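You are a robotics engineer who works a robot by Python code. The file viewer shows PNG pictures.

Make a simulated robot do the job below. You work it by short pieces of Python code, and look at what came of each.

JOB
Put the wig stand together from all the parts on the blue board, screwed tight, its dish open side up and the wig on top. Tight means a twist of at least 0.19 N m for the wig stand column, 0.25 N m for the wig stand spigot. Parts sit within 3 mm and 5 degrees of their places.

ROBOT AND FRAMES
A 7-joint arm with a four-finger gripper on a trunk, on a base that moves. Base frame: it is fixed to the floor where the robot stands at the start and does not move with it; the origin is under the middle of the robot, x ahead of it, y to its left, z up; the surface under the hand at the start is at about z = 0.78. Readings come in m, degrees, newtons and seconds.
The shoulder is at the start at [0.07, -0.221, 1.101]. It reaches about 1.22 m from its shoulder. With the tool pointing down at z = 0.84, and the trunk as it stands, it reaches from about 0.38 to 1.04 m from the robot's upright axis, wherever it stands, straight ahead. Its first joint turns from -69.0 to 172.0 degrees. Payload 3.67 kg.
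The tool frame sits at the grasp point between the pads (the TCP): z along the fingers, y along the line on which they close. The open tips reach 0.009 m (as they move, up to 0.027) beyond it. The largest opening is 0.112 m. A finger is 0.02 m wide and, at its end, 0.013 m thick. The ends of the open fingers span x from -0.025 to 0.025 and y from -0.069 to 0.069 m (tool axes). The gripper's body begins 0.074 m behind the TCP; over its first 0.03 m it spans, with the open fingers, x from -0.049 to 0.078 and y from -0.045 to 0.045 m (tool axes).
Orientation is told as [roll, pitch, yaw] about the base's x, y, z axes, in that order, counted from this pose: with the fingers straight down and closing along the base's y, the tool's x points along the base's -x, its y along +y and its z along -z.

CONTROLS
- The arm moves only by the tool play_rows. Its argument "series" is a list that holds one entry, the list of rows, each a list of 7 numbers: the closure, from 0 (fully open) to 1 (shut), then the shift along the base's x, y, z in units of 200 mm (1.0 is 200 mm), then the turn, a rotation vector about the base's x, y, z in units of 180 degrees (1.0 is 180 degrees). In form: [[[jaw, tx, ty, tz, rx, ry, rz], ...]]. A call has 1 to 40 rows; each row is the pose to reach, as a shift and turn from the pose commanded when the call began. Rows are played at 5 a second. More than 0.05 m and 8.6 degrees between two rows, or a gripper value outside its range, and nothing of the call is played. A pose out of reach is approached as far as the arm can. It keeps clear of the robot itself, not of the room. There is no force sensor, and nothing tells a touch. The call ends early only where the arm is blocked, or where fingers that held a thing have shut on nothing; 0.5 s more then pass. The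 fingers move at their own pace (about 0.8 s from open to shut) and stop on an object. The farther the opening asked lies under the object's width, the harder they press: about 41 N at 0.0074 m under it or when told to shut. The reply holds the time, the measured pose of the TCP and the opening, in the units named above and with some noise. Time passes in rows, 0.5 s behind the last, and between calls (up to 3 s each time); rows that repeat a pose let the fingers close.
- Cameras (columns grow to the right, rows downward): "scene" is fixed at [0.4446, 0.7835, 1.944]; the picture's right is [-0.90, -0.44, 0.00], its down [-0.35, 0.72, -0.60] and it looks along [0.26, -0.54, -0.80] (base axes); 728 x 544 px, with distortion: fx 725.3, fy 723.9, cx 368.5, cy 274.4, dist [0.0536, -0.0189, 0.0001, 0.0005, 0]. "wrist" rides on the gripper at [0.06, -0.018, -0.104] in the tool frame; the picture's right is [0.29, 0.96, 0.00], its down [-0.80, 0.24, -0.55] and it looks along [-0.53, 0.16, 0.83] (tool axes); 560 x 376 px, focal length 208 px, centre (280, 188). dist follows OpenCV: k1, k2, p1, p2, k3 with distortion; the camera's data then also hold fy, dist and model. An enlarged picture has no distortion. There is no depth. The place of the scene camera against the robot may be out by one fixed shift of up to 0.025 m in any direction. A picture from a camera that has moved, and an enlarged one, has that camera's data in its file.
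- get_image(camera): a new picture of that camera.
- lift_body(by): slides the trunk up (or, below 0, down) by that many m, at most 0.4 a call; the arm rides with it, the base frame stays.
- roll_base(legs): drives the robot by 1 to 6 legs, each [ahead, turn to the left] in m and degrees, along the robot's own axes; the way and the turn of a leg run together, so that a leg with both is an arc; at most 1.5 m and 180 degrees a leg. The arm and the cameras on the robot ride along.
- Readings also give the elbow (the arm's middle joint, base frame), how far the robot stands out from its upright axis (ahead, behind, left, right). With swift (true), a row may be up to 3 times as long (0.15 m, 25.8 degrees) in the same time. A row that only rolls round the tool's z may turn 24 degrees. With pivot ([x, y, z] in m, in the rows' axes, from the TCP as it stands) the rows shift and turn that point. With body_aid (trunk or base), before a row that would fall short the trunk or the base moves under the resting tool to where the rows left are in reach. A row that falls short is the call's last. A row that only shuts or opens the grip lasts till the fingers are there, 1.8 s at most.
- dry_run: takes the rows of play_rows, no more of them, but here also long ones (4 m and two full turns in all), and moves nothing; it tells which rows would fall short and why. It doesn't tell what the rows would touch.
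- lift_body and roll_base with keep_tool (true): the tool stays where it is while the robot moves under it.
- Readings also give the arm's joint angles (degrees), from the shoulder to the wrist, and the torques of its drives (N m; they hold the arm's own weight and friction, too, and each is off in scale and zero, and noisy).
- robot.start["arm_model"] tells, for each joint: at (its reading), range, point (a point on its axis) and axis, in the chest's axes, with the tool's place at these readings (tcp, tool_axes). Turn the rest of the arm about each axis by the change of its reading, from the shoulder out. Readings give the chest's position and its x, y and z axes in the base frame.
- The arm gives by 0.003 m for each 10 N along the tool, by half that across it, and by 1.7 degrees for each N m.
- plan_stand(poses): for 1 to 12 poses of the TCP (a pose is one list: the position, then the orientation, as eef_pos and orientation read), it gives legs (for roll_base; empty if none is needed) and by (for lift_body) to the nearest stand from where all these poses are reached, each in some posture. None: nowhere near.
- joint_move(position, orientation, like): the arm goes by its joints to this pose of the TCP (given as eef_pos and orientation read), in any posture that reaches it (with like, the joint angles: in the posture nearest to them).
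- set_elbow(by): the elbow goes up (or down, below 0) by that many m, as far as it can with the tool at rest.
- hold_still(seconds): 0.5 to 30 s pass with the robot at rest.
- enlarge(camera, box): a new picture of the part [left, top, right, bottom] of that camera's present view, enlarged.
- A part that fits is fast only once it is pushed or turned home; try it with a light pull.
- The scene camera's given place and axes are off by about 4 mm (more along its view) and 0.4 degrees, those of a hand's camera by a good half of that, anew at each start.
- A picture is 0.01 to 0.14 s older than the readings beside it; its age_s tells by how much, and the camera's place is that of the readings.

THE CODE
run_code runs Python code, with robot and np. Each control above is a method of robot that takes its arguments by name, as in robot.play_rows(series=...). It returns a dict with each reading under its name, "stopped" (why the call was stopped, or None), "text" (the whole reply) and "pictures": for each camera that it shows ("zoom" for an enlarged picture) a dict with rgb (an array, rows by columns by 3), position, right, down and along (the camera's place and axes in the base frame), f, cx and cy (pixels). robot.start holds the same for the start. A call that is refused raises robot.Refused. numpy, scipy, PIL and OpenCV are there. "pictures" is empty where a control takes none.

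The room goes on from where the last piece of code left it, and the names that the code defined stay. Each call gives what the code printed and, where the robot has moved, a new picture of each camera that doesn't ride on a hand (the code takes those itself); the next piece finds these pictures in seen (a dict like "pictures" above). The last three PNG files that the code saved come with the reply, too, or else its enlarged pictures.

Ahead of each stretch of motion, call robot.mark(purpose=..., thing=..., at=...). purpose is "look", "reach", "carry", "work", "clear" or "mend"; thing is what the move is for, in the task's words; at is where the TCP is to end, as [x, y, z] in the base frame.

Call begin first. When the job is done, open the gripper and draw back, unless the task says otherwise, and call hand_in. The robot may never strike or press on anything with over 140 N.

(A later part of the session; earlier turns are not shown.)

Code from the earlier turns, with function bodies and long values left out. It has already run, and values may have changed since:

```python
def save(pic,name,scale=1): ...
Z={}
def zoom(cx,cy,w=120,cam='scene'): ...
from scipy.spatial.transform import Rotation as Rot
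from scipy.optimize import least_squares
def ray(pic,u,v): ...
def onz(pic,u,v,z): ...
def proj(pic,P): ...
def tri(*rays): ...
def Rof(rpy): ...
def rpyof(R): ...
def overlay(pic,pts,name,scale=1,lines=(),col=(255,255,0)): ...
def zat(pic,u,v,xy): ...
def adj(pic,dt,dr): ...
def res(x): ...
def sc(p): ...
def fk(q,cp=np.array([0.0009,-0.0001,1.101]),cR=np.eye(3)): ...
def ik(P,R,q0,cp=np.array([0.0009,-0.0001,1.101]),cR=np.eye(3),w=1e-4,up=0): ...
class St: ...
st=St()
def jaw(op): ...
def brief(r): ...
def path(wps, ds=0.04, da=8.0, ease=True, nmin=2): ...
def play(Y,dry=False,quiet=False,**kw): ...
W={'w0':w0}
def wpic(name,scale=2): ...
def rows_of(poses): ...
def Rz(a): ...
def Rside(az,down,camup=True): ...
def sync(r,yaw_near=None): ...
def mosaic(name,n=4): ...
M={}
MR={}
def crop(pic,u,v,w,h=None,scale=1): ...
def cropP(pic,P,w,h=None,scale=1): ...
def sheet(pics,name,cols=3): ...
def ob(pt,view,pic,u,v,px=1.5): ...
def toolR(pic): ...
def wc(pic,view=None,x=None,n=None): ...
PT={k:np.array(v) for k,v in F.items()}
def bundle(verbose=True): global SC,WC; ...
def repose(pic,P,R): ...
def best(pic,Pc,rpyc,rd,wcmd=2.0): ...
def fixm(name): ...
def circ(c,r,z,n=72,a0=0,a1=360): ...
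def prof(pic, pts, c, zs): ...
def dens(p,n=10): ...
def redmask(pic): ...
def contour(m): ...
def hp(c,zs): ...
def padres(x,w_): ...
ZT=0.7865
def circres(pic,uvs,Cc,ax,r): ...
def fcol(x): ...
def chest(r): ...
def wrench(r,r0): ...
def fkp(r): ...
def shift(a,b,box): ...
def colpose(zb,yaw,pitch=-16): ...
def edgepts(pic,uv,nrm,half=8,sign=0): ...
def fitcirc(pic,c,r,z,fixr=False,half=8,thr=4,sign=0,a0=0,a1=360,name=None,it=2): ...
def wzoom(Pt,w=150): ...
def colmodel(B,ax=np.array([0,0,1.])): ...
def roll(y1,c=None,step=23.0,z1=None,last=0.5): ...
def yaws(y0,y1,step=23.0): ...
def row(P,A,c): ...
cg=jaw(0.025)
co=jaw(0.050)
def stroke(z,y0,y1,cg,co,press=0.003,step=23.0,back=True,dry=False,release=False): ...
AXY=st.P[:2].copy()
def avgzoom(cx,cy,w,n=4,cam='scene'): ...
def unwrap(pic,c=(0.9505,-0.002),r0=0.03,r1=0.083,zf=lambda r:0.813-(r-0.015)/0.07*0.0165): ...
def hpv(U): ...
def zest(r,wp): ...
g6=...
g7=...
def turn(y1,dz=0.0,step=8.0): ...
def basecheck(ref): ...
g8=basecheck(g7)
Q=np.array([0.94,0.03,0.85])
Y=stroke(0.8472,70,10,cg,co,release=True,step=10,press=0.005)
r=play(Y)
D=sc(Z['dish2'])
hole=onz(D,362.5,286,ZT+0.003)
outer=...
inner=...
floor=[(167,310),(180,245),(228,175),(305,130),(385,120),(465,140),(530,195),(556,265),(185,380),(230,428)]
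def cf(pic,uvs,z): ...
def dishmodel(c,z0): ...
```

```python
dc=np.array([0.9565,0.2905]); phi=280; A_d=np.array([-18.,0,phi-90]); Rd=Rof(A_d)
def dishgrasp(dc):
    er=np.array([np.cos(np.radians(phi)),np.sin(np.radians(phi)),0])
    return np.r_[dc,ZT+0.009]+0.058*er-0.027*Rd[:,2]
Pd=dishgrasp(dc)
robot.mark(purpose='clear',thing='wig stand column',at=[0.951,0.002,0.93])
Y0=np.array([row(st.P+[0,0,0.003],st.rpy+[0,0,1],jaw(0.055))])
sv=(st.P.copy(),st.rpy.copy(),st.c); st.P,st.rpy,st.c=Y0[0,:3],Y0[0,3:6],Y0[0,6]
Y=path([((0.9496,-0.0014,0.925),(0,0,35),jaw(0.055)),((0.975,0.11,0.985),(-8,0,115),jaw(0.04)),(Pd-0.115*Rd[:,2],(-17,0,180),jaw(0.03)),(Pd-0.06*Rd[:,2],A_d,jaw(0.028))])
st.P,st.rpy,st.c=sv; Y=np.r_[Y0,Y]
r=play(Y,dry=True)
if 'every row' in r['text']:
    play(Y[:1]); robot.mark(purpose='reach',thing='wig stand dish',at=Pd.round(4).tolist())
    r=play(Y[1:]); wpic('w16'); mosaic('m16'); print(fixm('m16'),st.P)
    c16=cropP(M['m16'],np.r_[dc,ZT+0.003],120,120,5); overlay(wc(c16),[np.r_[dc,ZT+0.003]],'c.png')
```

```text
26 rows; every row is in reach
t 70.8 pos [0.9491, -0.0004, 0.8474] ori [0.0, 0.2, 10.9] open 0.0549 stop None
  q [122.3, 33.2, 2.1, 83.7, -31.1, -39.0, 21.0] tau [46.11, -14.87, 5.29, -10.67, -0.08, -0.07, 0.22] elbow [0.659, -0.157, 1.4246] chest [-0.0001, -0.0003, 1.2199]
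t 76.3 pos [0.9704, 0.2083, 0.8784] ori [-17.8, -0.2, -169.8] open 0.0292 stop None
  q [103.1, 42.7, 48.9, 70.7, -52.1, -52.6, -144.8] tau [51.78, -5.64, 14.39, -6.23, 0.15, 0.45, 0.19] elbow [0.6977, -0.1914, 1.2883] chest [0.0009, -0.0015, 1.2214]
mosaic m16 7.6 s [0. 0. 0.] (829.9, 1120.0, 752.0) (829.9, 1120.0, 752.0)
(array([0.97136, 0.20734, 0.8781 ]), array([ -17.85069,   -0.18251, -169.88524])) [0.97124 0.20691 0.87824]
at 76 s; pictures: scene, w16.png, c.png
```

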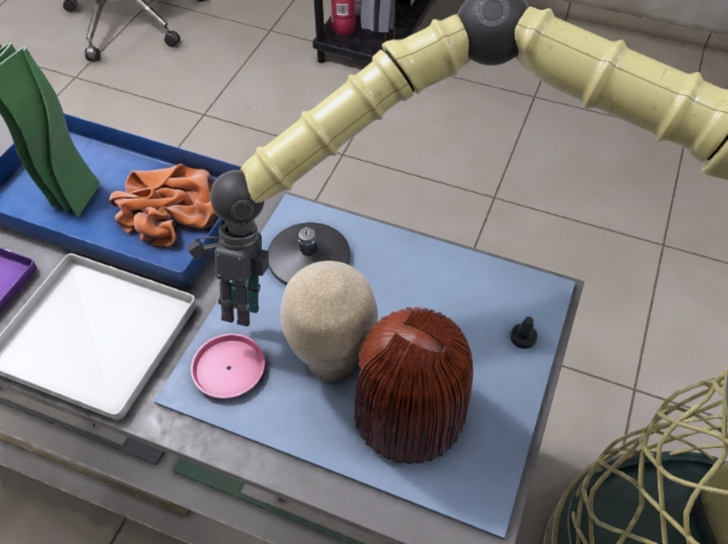

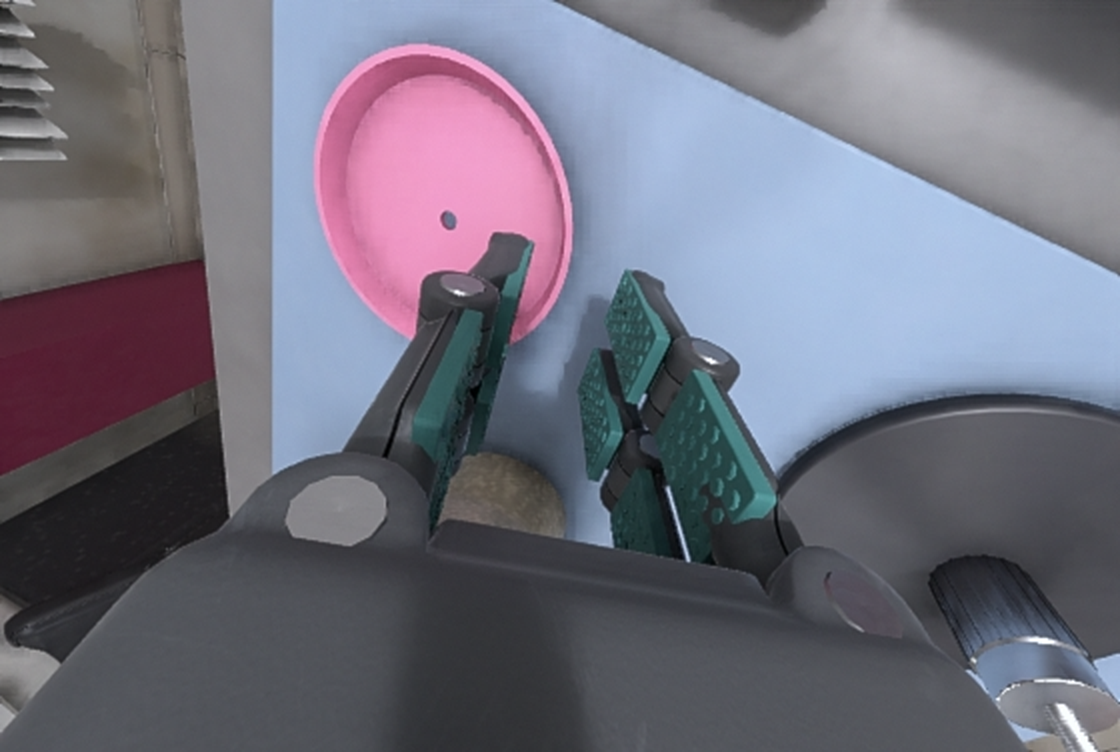

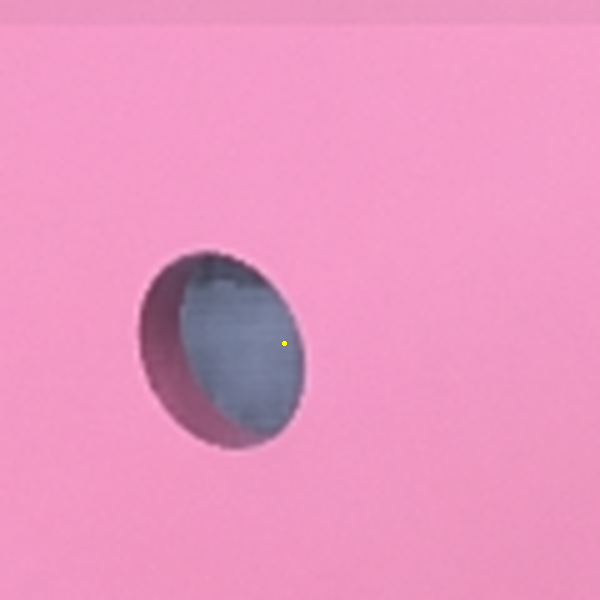

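```python
PT['hole']=np.r_[dc,0.79]; ob('hole','S',Z['dish2'],362.5,286,1.0); ob('hole','m16',c16,222,350,3)
bundle(); hole=PT['hole']; D=sc(Z['dish2'])
cd=wc(cropP(M['m16'],hole+[0,0,0.01],700,700,1.3),'m16')
for z in [0.803,0.805,0.807,0.809,0.811]:
    print(z,fitcirc(cd,hole,0.0655,z,sign=0,half=10,thr=3),fitcirc(D,hole,0.0655,z,half=5,thr=3))
print('hole bottom',zat(wc(c16,'m16'),263,338,hole[:2]))
def dishmodel(c,z0): return [circ(c,0.0653,z0+0.016),circ(c,0.0623,z0+0.016),circ(c,0.0575,z0+0.001),circ(c,0.0046,z0)]
overlay(cd,[],'a.png',1,dishmodel(hole,hole[2]))
Z['col3']=zoom(307,240,100); overlay(sc(Z['col3']),[],'b.png',1.5,colmodel(np.r_[AXY,0.813]))
```

```text
SC [  1.88369 -17.87077  19.21331   2.37889   5.4577    0.2652 ] 
WC [ 1.57263  0.01999  0.71858 -2.133    0.60295  3.36831] sd [0.34 0.21 1.11 1.05 1.2  1.08] cost 18.733569112873177
c3 [0.40247 0.3553  0.78732] sd mm [0.72 0.61 1.65]
col [0.68684 0.33945 0.8564 ] sd mm [0.32 0.38 1.15]
crown [0.57147 0.18682 1.03699] sd mm [0.34 0.33 1.13]
hole [0.95564 0.29171 0.79307] sd mm [0.47 0.46 1.06]
stud [ 0.94989 -0.00058  0.82767] sd mm [0.37 0.36 1.07]
[]
0.803 (array([0.95463, 0.29274]), np.float64(0.06673174133418569), 144) (array([0.95634, 0.29095]), np.float64(0.0661384969087335), 181)
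0.805 (array([0.95552, 0.29174]), np.float64(0.06598750408356358), 144) (array([0.95546, 0.29177]), np.float64(0.06602345916886253), 181)
0.807 (array([0.95642, 0.29074]), np.float64(0.06524136747511501), 144) (array([0.95458, 0.29259]), np.float64(0.06590827281107017), 181)
0.809 (array([0.95732, 0.28975]), np.float64(0.06449353659367156), 144) (array([0.9537, 0.2934]), np.float64(0.06579260196864618), 181)
0.811 (array([0.95435, 0.29396]), np.float64(0.06704418861444043), 35) (array([0.95443, 0.29208]), np.float64(0.06475979984760949), 37)
hole bottom [0.95568 0.29175 0.78912]
at 76 s; pictures: a.png, b.png
```

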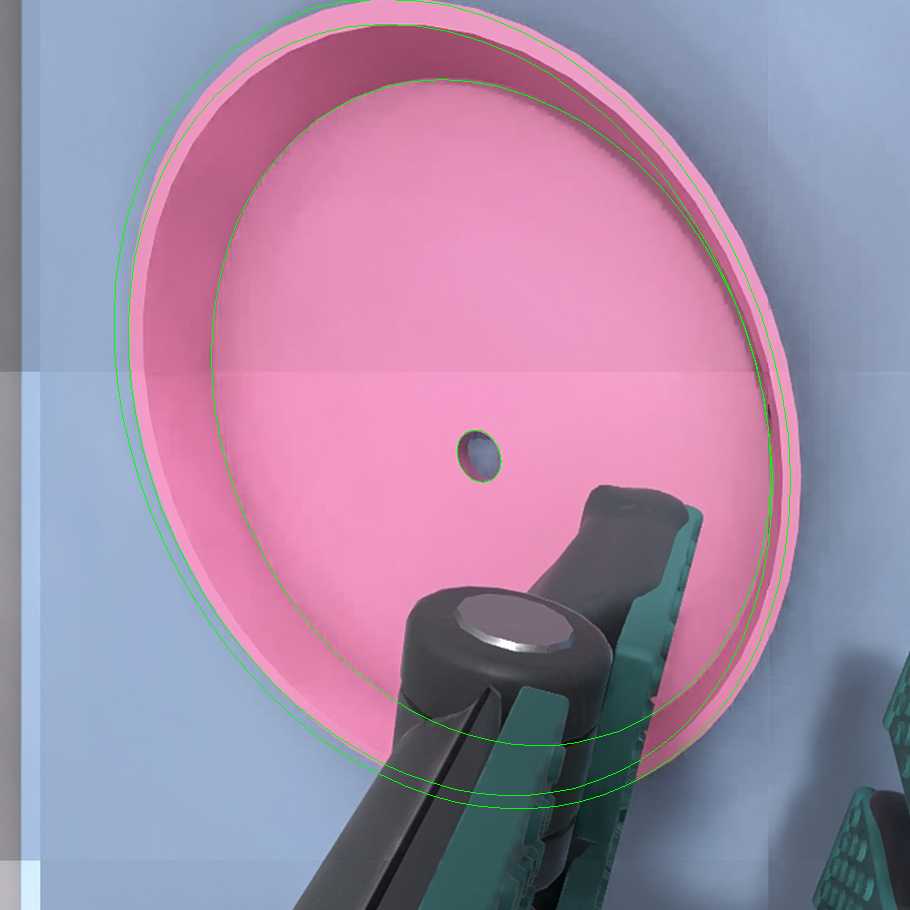

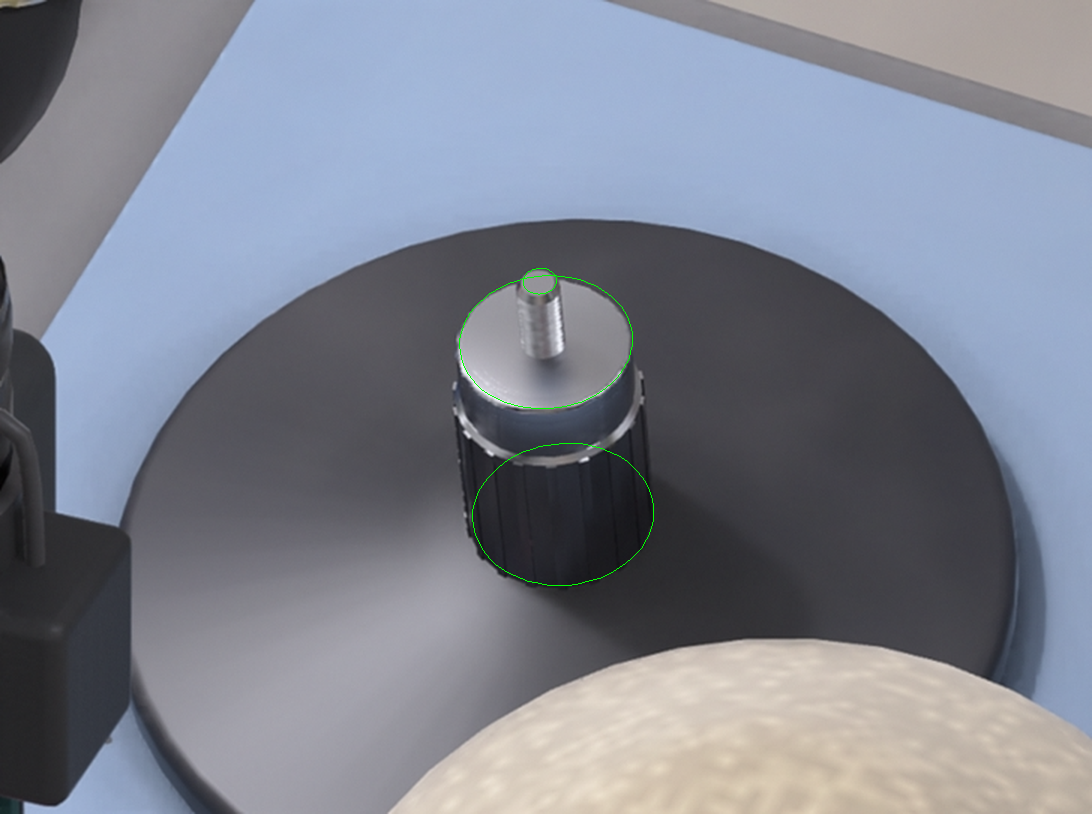

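```python
dc=np.array([0.9555,0.2917]); Pd=dishgrasp(dc)-[0,0.0004,0]; print(Pd,Pd+0.027*Rd[:,2]); ZT=0.788
Y=path([(Pd,A_d,jaw(0.018))],ds=0.018)
Y=np.r_[Y,[row(Pd,A_d,1.0)]]
r=play(Y); wpic('w17',0)
robot.mark(purpose='carry',thing='wig stand dish',at=(Pd+np.r_[AXY-dc,0.8632-0.789]).round(4).tolist())
r=play(path([(Pd+[0,-0.003,0.05],A_d,1.0)],ds=0.025)); wpic('w18',0)
sheet([crop(W[k],220,170,280,280,2.5) for k in ['w17','w18']],'s.png',2)
```

```text
[0.96702 0.22596 0.82118] [0.96557 0.23418 0.7955 ]
t 78.4 pos [0.9668, 0.2265, 0.8218] ori [-18.4, 0.0, -169.7] open 0.0088 stop None
  q [98.3, 40.1, 49.1, 67.8, -51.0, -48.8, -146.3] tau [51.43, -3.22, 13.73, -5.7, 0.19, 0.31, 0.13] elbow [0.7057, -0.1672, 1.2601] chest [0.001, -0.0015, 1.2214]
t 79.5 pos [0.9672, 0.2243, 0.8735] ori [-17.9, 0.0, -169.8] open 0.0083 stop None
  q [102.9, 41.0, 48.0, 70.1, -50.9, -51.4, -144.7] tau [51.73, -5.73, 14.81, -7.3, 0.32, 0.35, 0.13] elbow [0.6988, -0.1755, 1.2896] chest [0.0009, -0.0014, 1.2214]
at 80 s; pictures: scene, s.png
```

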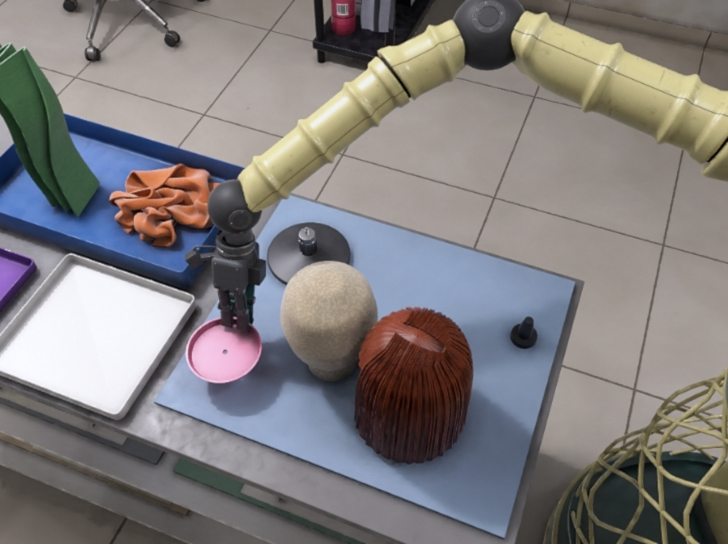

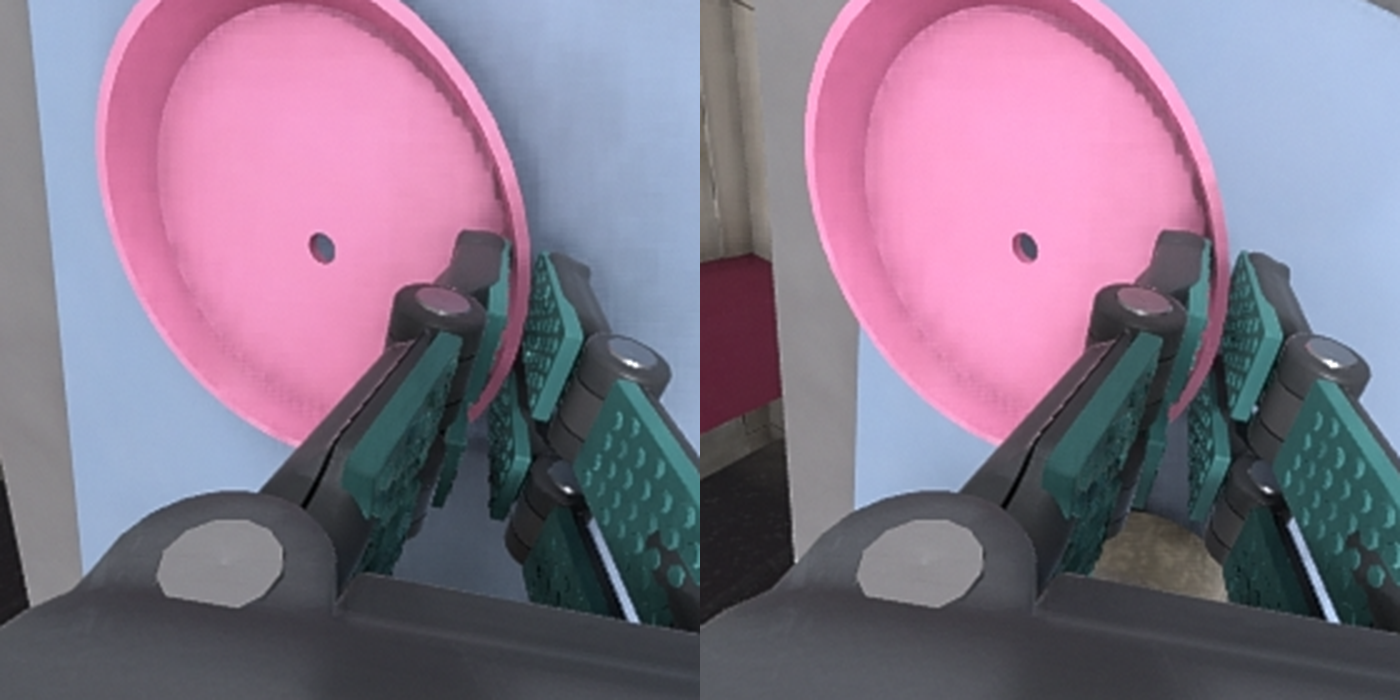

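```python
def circ3(Cc,ax,r,n=180):
    Rm=Rot.align_vectors([ax],[[0,0,1]])[0].as_matrix(); return circ((0,0),r,0,n)@Rm.T+Cc
def fitrings(pics,Cc,ax,rings,half=14,thr=3,it=3,fixax=False):
    # rings: (radius, height along ax, weight)
    Cc=np.array(Cc,float); ax=np.array(ax,float)
    for k in range(it):
        data=[]
        for pic in pics:
            for r_,h,w_ in rings:
                uv=proj(pic,circ3(Cc+h*ax,ax,r_)); n=proj(pic,circ3(Cc+h*ax,ax,r_*1.01))-uv; n/=np.linalg.norm(n,axis=1)[:,None]
                hh=max(3,half/2**k); H,Wd=pic['rgb'].shape[:2]; ok=(uv[:,0]>hh)&(uv[:,0]<Wd-hh)&(uv[:,1]>hh)&(uv[:,1]<H-hh)
                if ok.sum()==0: continue
                e,sv=edgepts(pic,uv[ok],n[ok],hh); e=e[sv>thr]
                if len(e): data.append((np.array(pic['position']),np.array([ray(pic,*p)[1] for p in e]),r_,h,w_))
        def f(x):
            c_=x[:3]*1e-3; a=Rot.from_rotvec(x[3:]*1e-2).apply(ax); o_=[x[3:]*(100 if fixax else 1e-2)]
            for o,d,r_,h,w_ in data:
                cc=c_+h*a; t=(cc-o)@a/(d@a); o_.append(w_*(np.linalg.norm(o+t[:,None]*d-cc,axis=1)-r_)*1e3)
            return np.concatenate(o_)
        s=least_squares(f,np.r_[Cc*1e3,0,0,0],loss='cauchy',f_scale=0.3 if k else 0.8); Cc=s.x[:3]*1e-3; ax=Rot.from_rotvec(s.x[3:]*1e-2).apply(ax)
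    return Cc,ax,int((np.abs(s.fun)<0.4).sum()),len(s.fun)
mosaic('m18'); print(fixm('m18'),st.P); P18,R18=best(M['m18_raw'],*MR['m18'])
zd=zoom(225,350,122); m_=wc(M['m18'])
h0=tri(ray(m_,(80+(1024.5-700)/2.5)*4,(30+247.5/2.5)*4),ray(sc(seen['scene']),224.7,351.8)); print(h0)
rings=[(0.066,0.012,1),(0.0046,0,1)]
for pics in ([m_],[m_,sc(zd)]):
    Hc,Hax,n1,n2=fitrings(pics,h0[0],[0,0.01,1],rings); print(Hc,Hax,n1,n2)
Hc,Hax,n1,n2=fitrings([m_],h0[0],[0,0.01,1],rings)
overlay(cropP(m_,Hc,900,900,1),[],'a.png',1,[circ3(Hc+h*Hax,Hax,r_) for r_,h,_ in rings])
overlay(sc(zd),[],'b.png',1,[circ3(Hc+h*Hax,Hax,r_) for r_,h,_ in rings])
```

```text
mosaic m18 6.7 s [0. 0. 0.] (829.9, 1120.0, 752.0) (829.9, 1120.0, 752.0)
(array([0.96719, 0.2238 , 0.87193]), array([ -17.9771 ,   -0.04633, -169.84151])) [0.96702 0.22296 0.87118]
(array([0.95737, 0.28805, 0.84415]), [np.float64(0.00024121197255676477), np.float64(0.00024121197255664597)])
[0.95629 0.2884  0.84276] [-0.00082  0.03626  0.99939] 335 336
[0.95702 0.28798 0.84378] [-0.00424  0.04412  0.99907] 604 640
at 80 s; pictures: a.png, b.png
```

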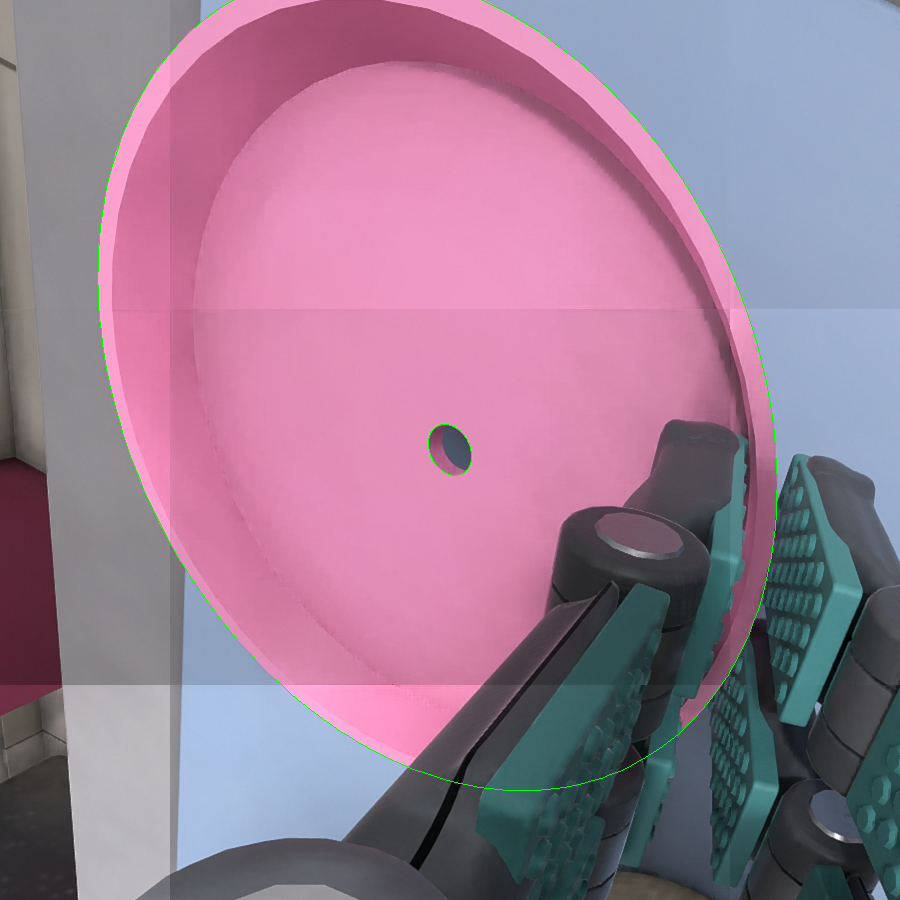

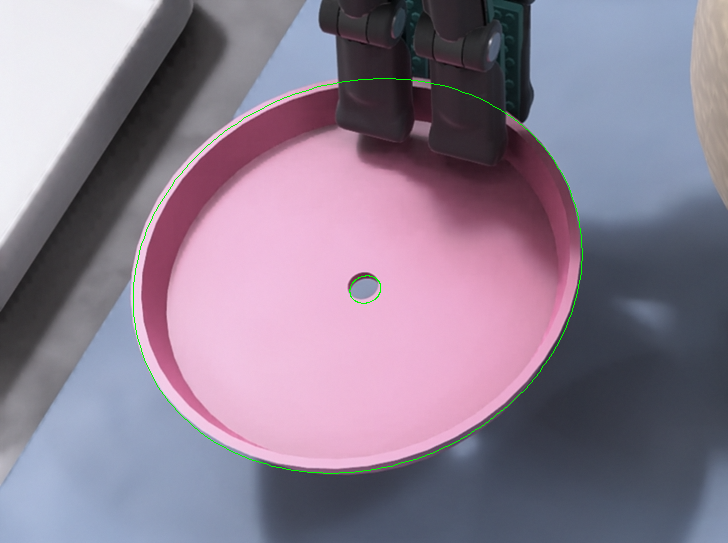

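```python
Ht=R18.T@(Hc-P18); Hat=R18.T@Hax
Rl=Rot.align_vectors([[0,0,1]],[Rof(A_d)@Hat])[0].as_matrix()@Rof(A_d); A_l=rpyof(Rl); A_l[2]%=360; print(A_l,Ht)
stud2=np.array([0.9497,-0.0012,0.8803])
def dpose(H): return np.array(H)-Rl@Ht
Y=path([(dpose((0.99,0.20,0.905)),A_l,1.0),(dpose((0.968,0.05,0.92)),A_l,1.0),(dpose(stud2+[0,-0.0004,0.012]),A_l,1.0)],ds=0.03)
r=play(Y,dry=True)
if 'every row' in r['text']:
    r=play(Y); wpic('w19'); mosaic('m19'); print(fixm('m19'),st.P)
    zd=zoom(307,235,122); m_=wc(M['m19'])
    Hc,Hax,n1,n2=fitrings([m_],stud2+[0,0,0.012],[0,0,1],rings); print('wrist hole',Hc,Hax,n1,n2)
    print('base rim',fitcirc(m_,AXY,0.0857,0.7965,sign=1,half=8,fixr=True))
    print('scene',fitrings([sc(zd)],Hc,[0,0,1],rings,half=8))
    s2=onz(sc(Z['col3']),539/1.5,283/1.5,0.8803); print('stud by scene',s2)
    overlay(cropP(sc(zd),Hc,120,120,6),[s2,s2+[0,0,0.012]],'b.png',1,[circ(s2,0.0046,s2[2]+0.012)])
```

```text
[-20.03067   0.27369 189.99515] [ 0.00068 -0.0533   0.04796]
13 rows; every row is in reach
t 82.7 pos [0.9591, -0.0658, 0.9184] ori [-19.9, 0.0, -170.0] open 0.0083 stop None
  q [115.3, 69.6, 44.8, 83.9, -59.6, -60.1, -154.7] tau [35.18, -18.5, 17.58, -3.57, 0.38, 0.34, 0.18] elbow [0.6193, -0.4255, 1.2878] chest [0.0023, -0.0018, 1.221]
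mosaic m19 6.9 s [0. 0. 0.] (829.9, 1120.0, 752.0) (829.9, 1120.0, 752.0)
(array([ 0.96054, -0.06639,  0.91855]), array([ -19.91656,    0.11574, -169.99493])) [ 0.96045 -0.06724  0.9191 ]
wrist hole [ 0.94971 -0.00086  0.89126] [0.00118 0.00798 0.99997] 334 334
base rim (array([ 0.94924, -0.00033]), 0.0857, 74)
scene (array([ 0.94997, -0.00176,  0.89075]), array([-0.00099,  0.00111,  1.     ]), 338, 343)
stud by scene [ 0.94949 -0.00085  0.8803 ]
at 83 s; pictures: scene, w19.png, b.png
```

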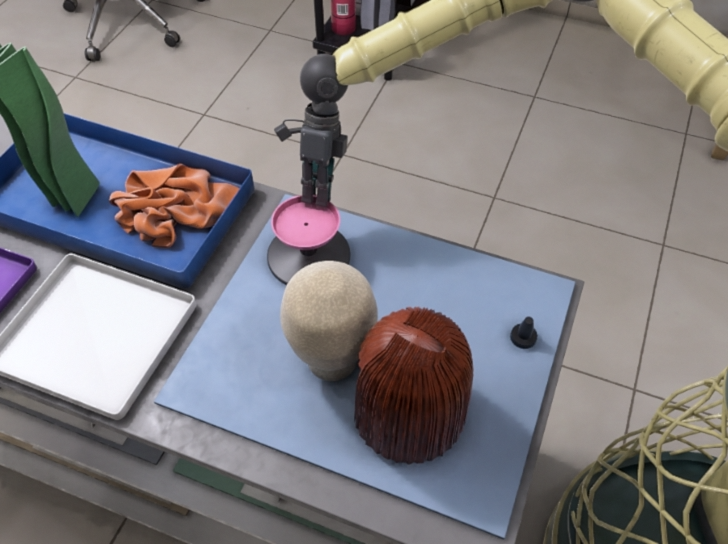

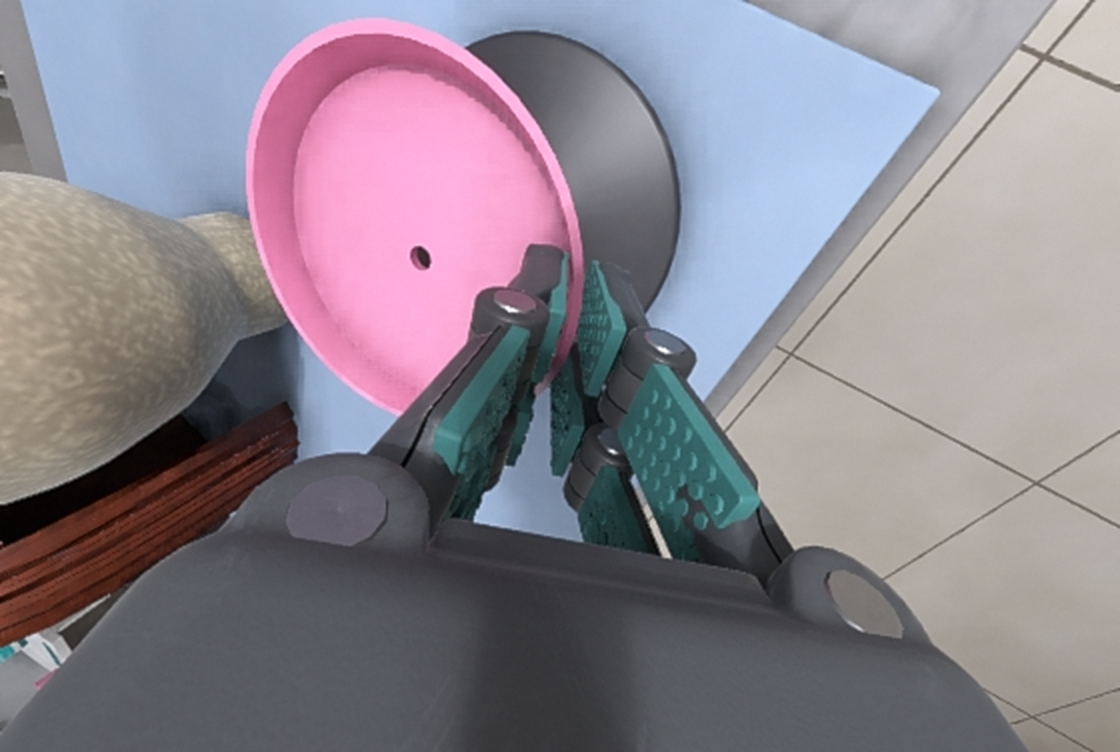

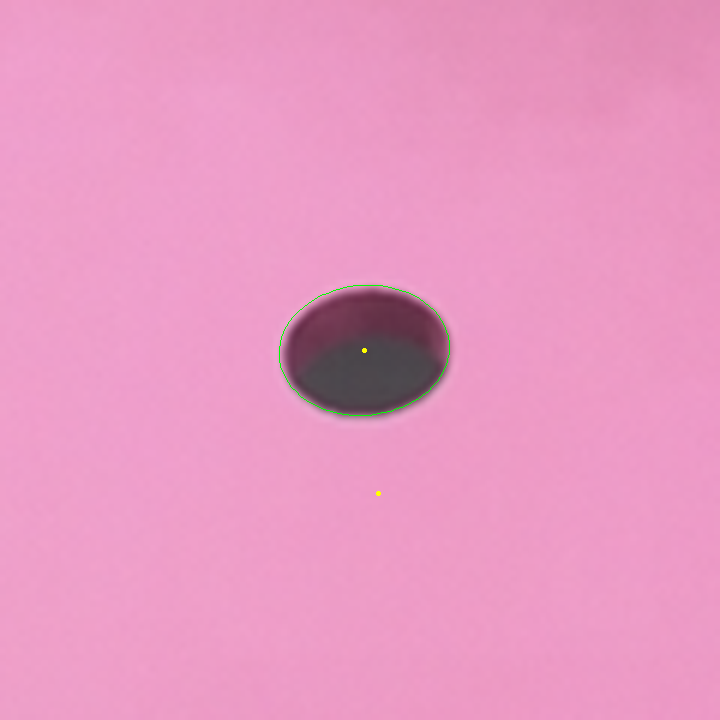

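```python
P0=st.P+[-0.0002,0.0003,0]
r=play([row(P0-[0,0,d],A_l,1.0) for d in (0.004,0.007,0.0095,0.012)])
def holeview(name):
    a=repose(wzoom(Ht,94),st.P,st.R); b=zoom(307,235,122)
    sheet([cropP(wc(a),st.P+st.R@Ht,250,250,2),cropP(sc(b),st.P+st.R@Ht,125,125,4)],name,2)
holeview('s.png')
```

```text
t 84.1 pos [0.9611, -0.0664, 0.9067] ori [-19.9, 0.0, -170.0] open 0.0083 stop None
  q [114.2, 69.2, 44.5, 83.4, -59.0, -58.9, -155.5] tau [35.63, -16.97, 17.52, -3.43, 0.33, 0.39, 0.26] elbow [0.6223, -0.4226, 1.2843] chest [0.0019, -0.0018, 1.2222]
at 84 s; pictures: scene, s.png
```

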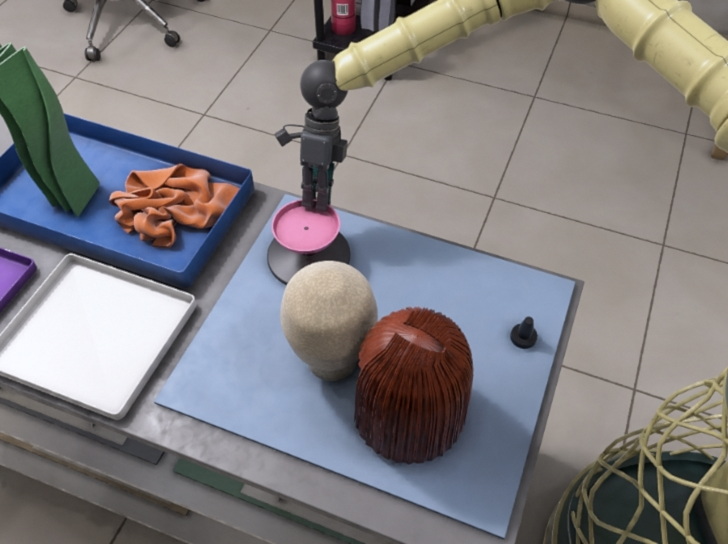

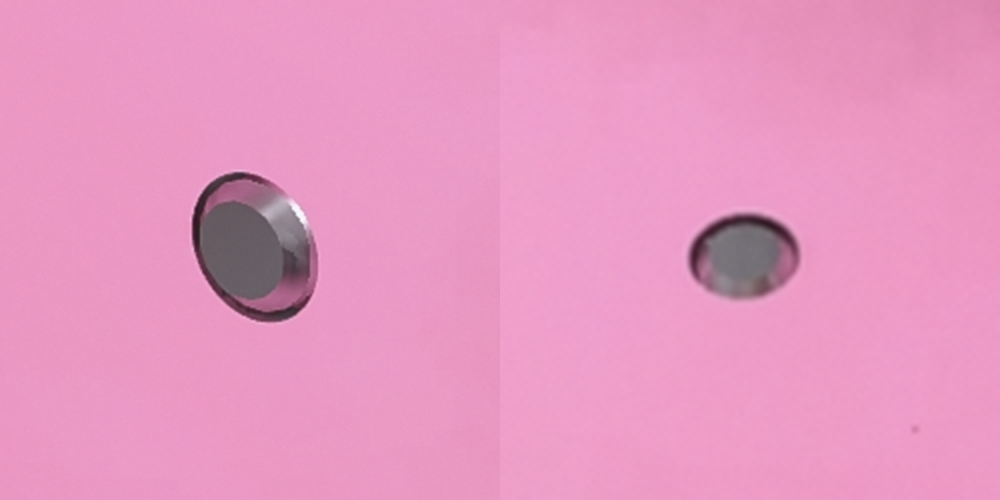

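```python
r=play([row(st.P-[0,0,d],A_l,1.0) for d in (0.004,0.008,0.0105,0.0117)]); holeview('s.png')
Z['spig2']=zoom(524,333,100); print(shift(Z['spig'],Z['spig2'],(300,150,470,395)))
S_=sc(Z['spig2'])
fl_top=[(272,275),(285,235),(318,210),(440,240),(458,275),(452,315),(420,348),(370,361),(315,347),(283,315)]
fl_bot=[(272,335),(295,365),(330,384),(365,390),(405,384),(440,360)]
print(cf(S_,fl_bot,ZT))
for z in (0.800,0.802,0.804): print(z,cf(S_,fl_top,z))
sp=cf(S_,fl_bot,ZT)[0][:2]; print(zat(S_,402,181,sp))
def spigmodel(B): return [circ(B,0.025,B[2]),circ(B,0.025,B[2]+0.014),circ(B,0.0125,B[2]+0.014),circ(B,0.0125,B[2]+0.04),circ(B,0.008,B[2]+0.061)]
overlay(S_,[],'a.png',1.5,spigmodel(np.r_[sp,ZT]))
```

```text
t 85.4 pos [0.9597, -0.0661, 0.8967] ori [-19.9, 0.1, -170.1] open 0.0083 stop None
  q [113.3, 69.0, 44.2, 83.3, -58.8, -57.8, -155.8] tau [35.96, -16.59, 17.09, -2.99, 0.36, 0.3, 0.19] elbow [0.622, -0.4206, 1.2794] chest [0.0019, -0.0019, 1.2222]
(array([0.05319, 0.08449], dtype=float32), 0.999190628528595)
(array([ 0.49485, -0.00941,  0.02491]), np.float64(0.29))
0.8 (array([ 0.49534, -0.01013,  0.02419]), np.float64(0.89))
0.802 (array([ 0.49525, -0.00879,  0.02414]), np.float64(0.89))
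0.804 (array([ 0.49517, -0.00746,  0.0241 ]), np.float64(0.89))
[ 0.49435 -0.00945  0.84974]
at 85 s; pictures: scene, s.png, a.png
```

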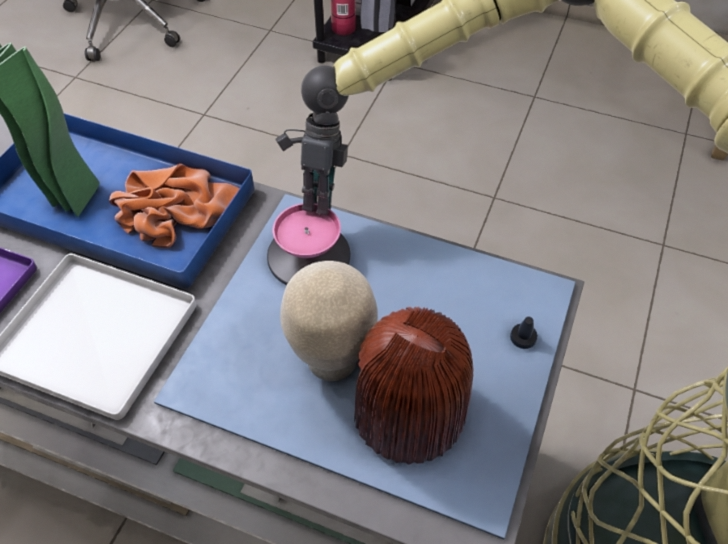

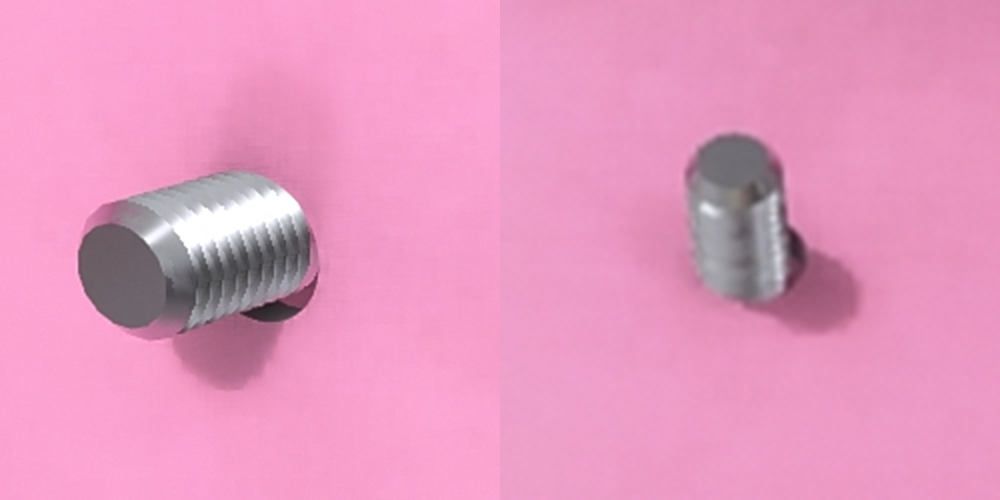

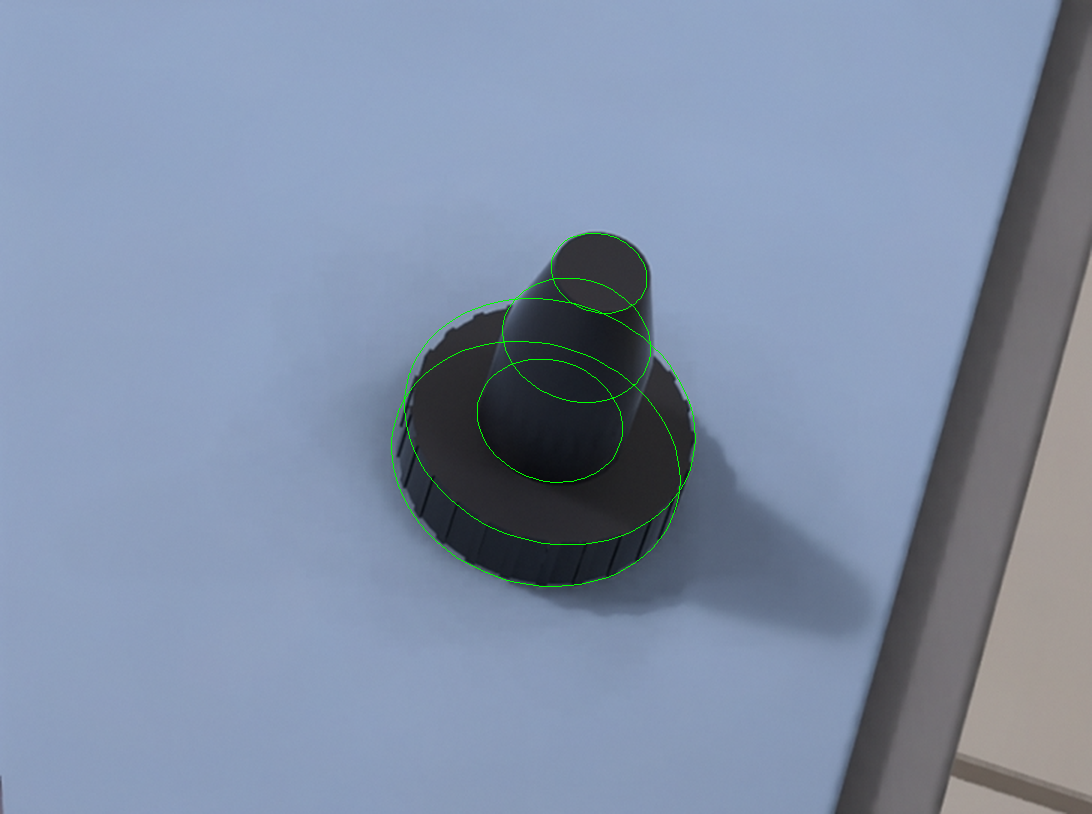

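```python
def prefix(Y0,wps,**kw):
    sv=(st.P.copy(),st.rpy.copy(),st.c); st.P,st.rpy,st.c=Y0[-1][:3],Y0[-1][3:6],Y0[-1][6]
    Y=path(wps,**kw); st.P,st.rpy,st.c=sv; return np.r_[np.array(Y0),Y]
Psp=np.r_[sp,0.8175]
Y=prefix([row(st.P,A_l,jaw(0.024))],[(st.P-0.04*Rl[:,2],A_l,jaw(0.03)),((0.78,-0.08,0.99),(-8,0,185),jaw(0.06)),((0.55,-0.025,0.97),(0,0,180),jaw(0.075)),(Psp+[0,0,0.09],(0,0,180),jaw(0.075))])
r=play(Y,dry=True); r2=play(np.r_[Y,[row(Psp,(0,0,180),0.3)]],dry=True)
if 'every row' in r2['text']:
    robot.mark(purpose='clear',thing='wig stand dish',at=(st.P-0.04*Rl[:,2]).round(4).tolist())
    play(Y[:1]); robot.mark(purpose='reach',thing='wig stand spigot',at=Psp.round(4).tolist())
    r=play(Y[1:]); wpic('w20'); mosaic('m20'); print(fixm('m20'),st.P)
    c20=cropP(M['m20'],np.r_[sp,ZT+0.03],350,350,2.5); overlay(wc(c20),[],'c.png',1,spigmodel(np.r_[sp,ZT]))
    Z['dish3']=zoom(307,235,122); save(Z['dish3'],'d.png',1.5)
```

```text
17 rows; would fall short: row 15, 16, 17 (row 15: joint 4 at its end (1 is at the shoulder); short by 0.04 m and 0.0 degrees; the last pose is in reach with the trunk moved by 0.1 m; with body_aid the robot looks for a place from which the rows are in reach)
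18 rows; would fall short: row 15, 16, 17, 18 (row 15: joint 4 at its end (1 is at the shoulder); short by 0.04 m and 0.0 degrees; another posture of the arm reaches the last pose; with body_aid the robot looks for a place from which the rows are in reach)
at 85 s; pictures: scene
```

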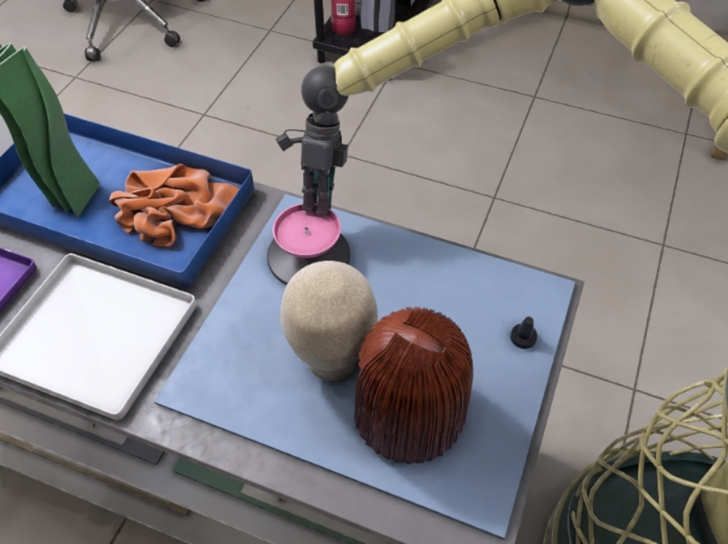

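```python
robot.mark(purpose='clear',thing='wig stand dish',at=(st.P+[0,0,0.13]).round(4).tolist())
play([row(st.P,A_l,jaw(0.032))])
def lift(by,**kw):
    r=robot.lift_body(by=by,**kw); brief(r); st.last=r
    if not kw.get('keep_tool'): st.P=st.P+[0,0,by]
    return r
r=lift(0.13); print(st.P)
Y=path([((0.75,-0.05,1.01),(-8,0,185),jaw(0.06)),((0.55,-0.018,0.955),(0,0,180),jaw(0.075)),(Psp+[0,0,0.08],(0,0,180),jaw(0.075))])
r2=play(np.r_[Y,[row(Psp,(0,0,180),0.3)]],dry=True)
if 'every row' in r2['text']:
    robot.mark(purpose='reach',thing='wig stand spigot',at=Psp.round(4).tolist())
    r=play(Y); wpic('w20'); mosaic('m20'); print(fixm('m20'),st.P)
    c20=cropP(M['m20'],np.r_[sp,ZT+0.03],350,350,2.5); overlay(wc(c20),[],'c.png',1,spigmodel(np.r_[sp,ZT]))
    Z['dish3']=zoom(307,235,122); save(Z['dish3'],'d.png',1.5)
```

```text
t 86.2 pos [0.96, -0.0657, 0.8969] ori [-19.9, 0.0, -170.1] open 0.0323 stop None
  q [113.3, 69.0, 44.3, 83.2, -58.7, -57.8, -155.9] tau [34.7, -16.17, 17.16, -3.73, 0.45, 0.31, 0.18] elbow [0.622, -0.4206, 1.2794] chest [0.0019, -0.0018, 1.2222]
t 88.3 pos [0.9606, -0.068, 1.0244] ori [-19.9, 0.0, -170.1] open 0.0323 stop None
  q [113.2, 69.0, 44.5, 83.1, -58.8, -58.0, -155.8] tau [35.59, -16.22, 17.53, -3.73, 0.38, 0.24, 0.16] elbow [0.6213, -0.4209, 1.4116] chest [0.0024, -0.0013, 1.3512]
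[ 0.96025 -0.06694  1.0254 ]
16 rows; every row is in reach
t 92.3 pos [0.4956, -0.008, 0.8992] ori [0.1, 0.1, -179.9] open 0.074 stop None
  q [106.6, 62.9, 31.7, 140.3, -121.4, -57.7, -62.9] tau [25.86, -8.37, 10.01, 6.69, -0.23, 0.13, 0.23] elbow [0.6473, -0.3741, 1.3942] chest [0.0017, -0.0001, 1.3516]
mosaic m20 6.4 s [0. 0. 0.] (829.9, 1120.0, 752.0) (829.9, 1120.0, 752.0)
(array([ 0.49545, -0.00907,  0.89781]), array([   0.10048,   -0.01637, -179.90996])) [ 0.49485 -0.00941  0.8975 ]
at 92 s; pictures: scene, w20.png, c.png, d.png
```

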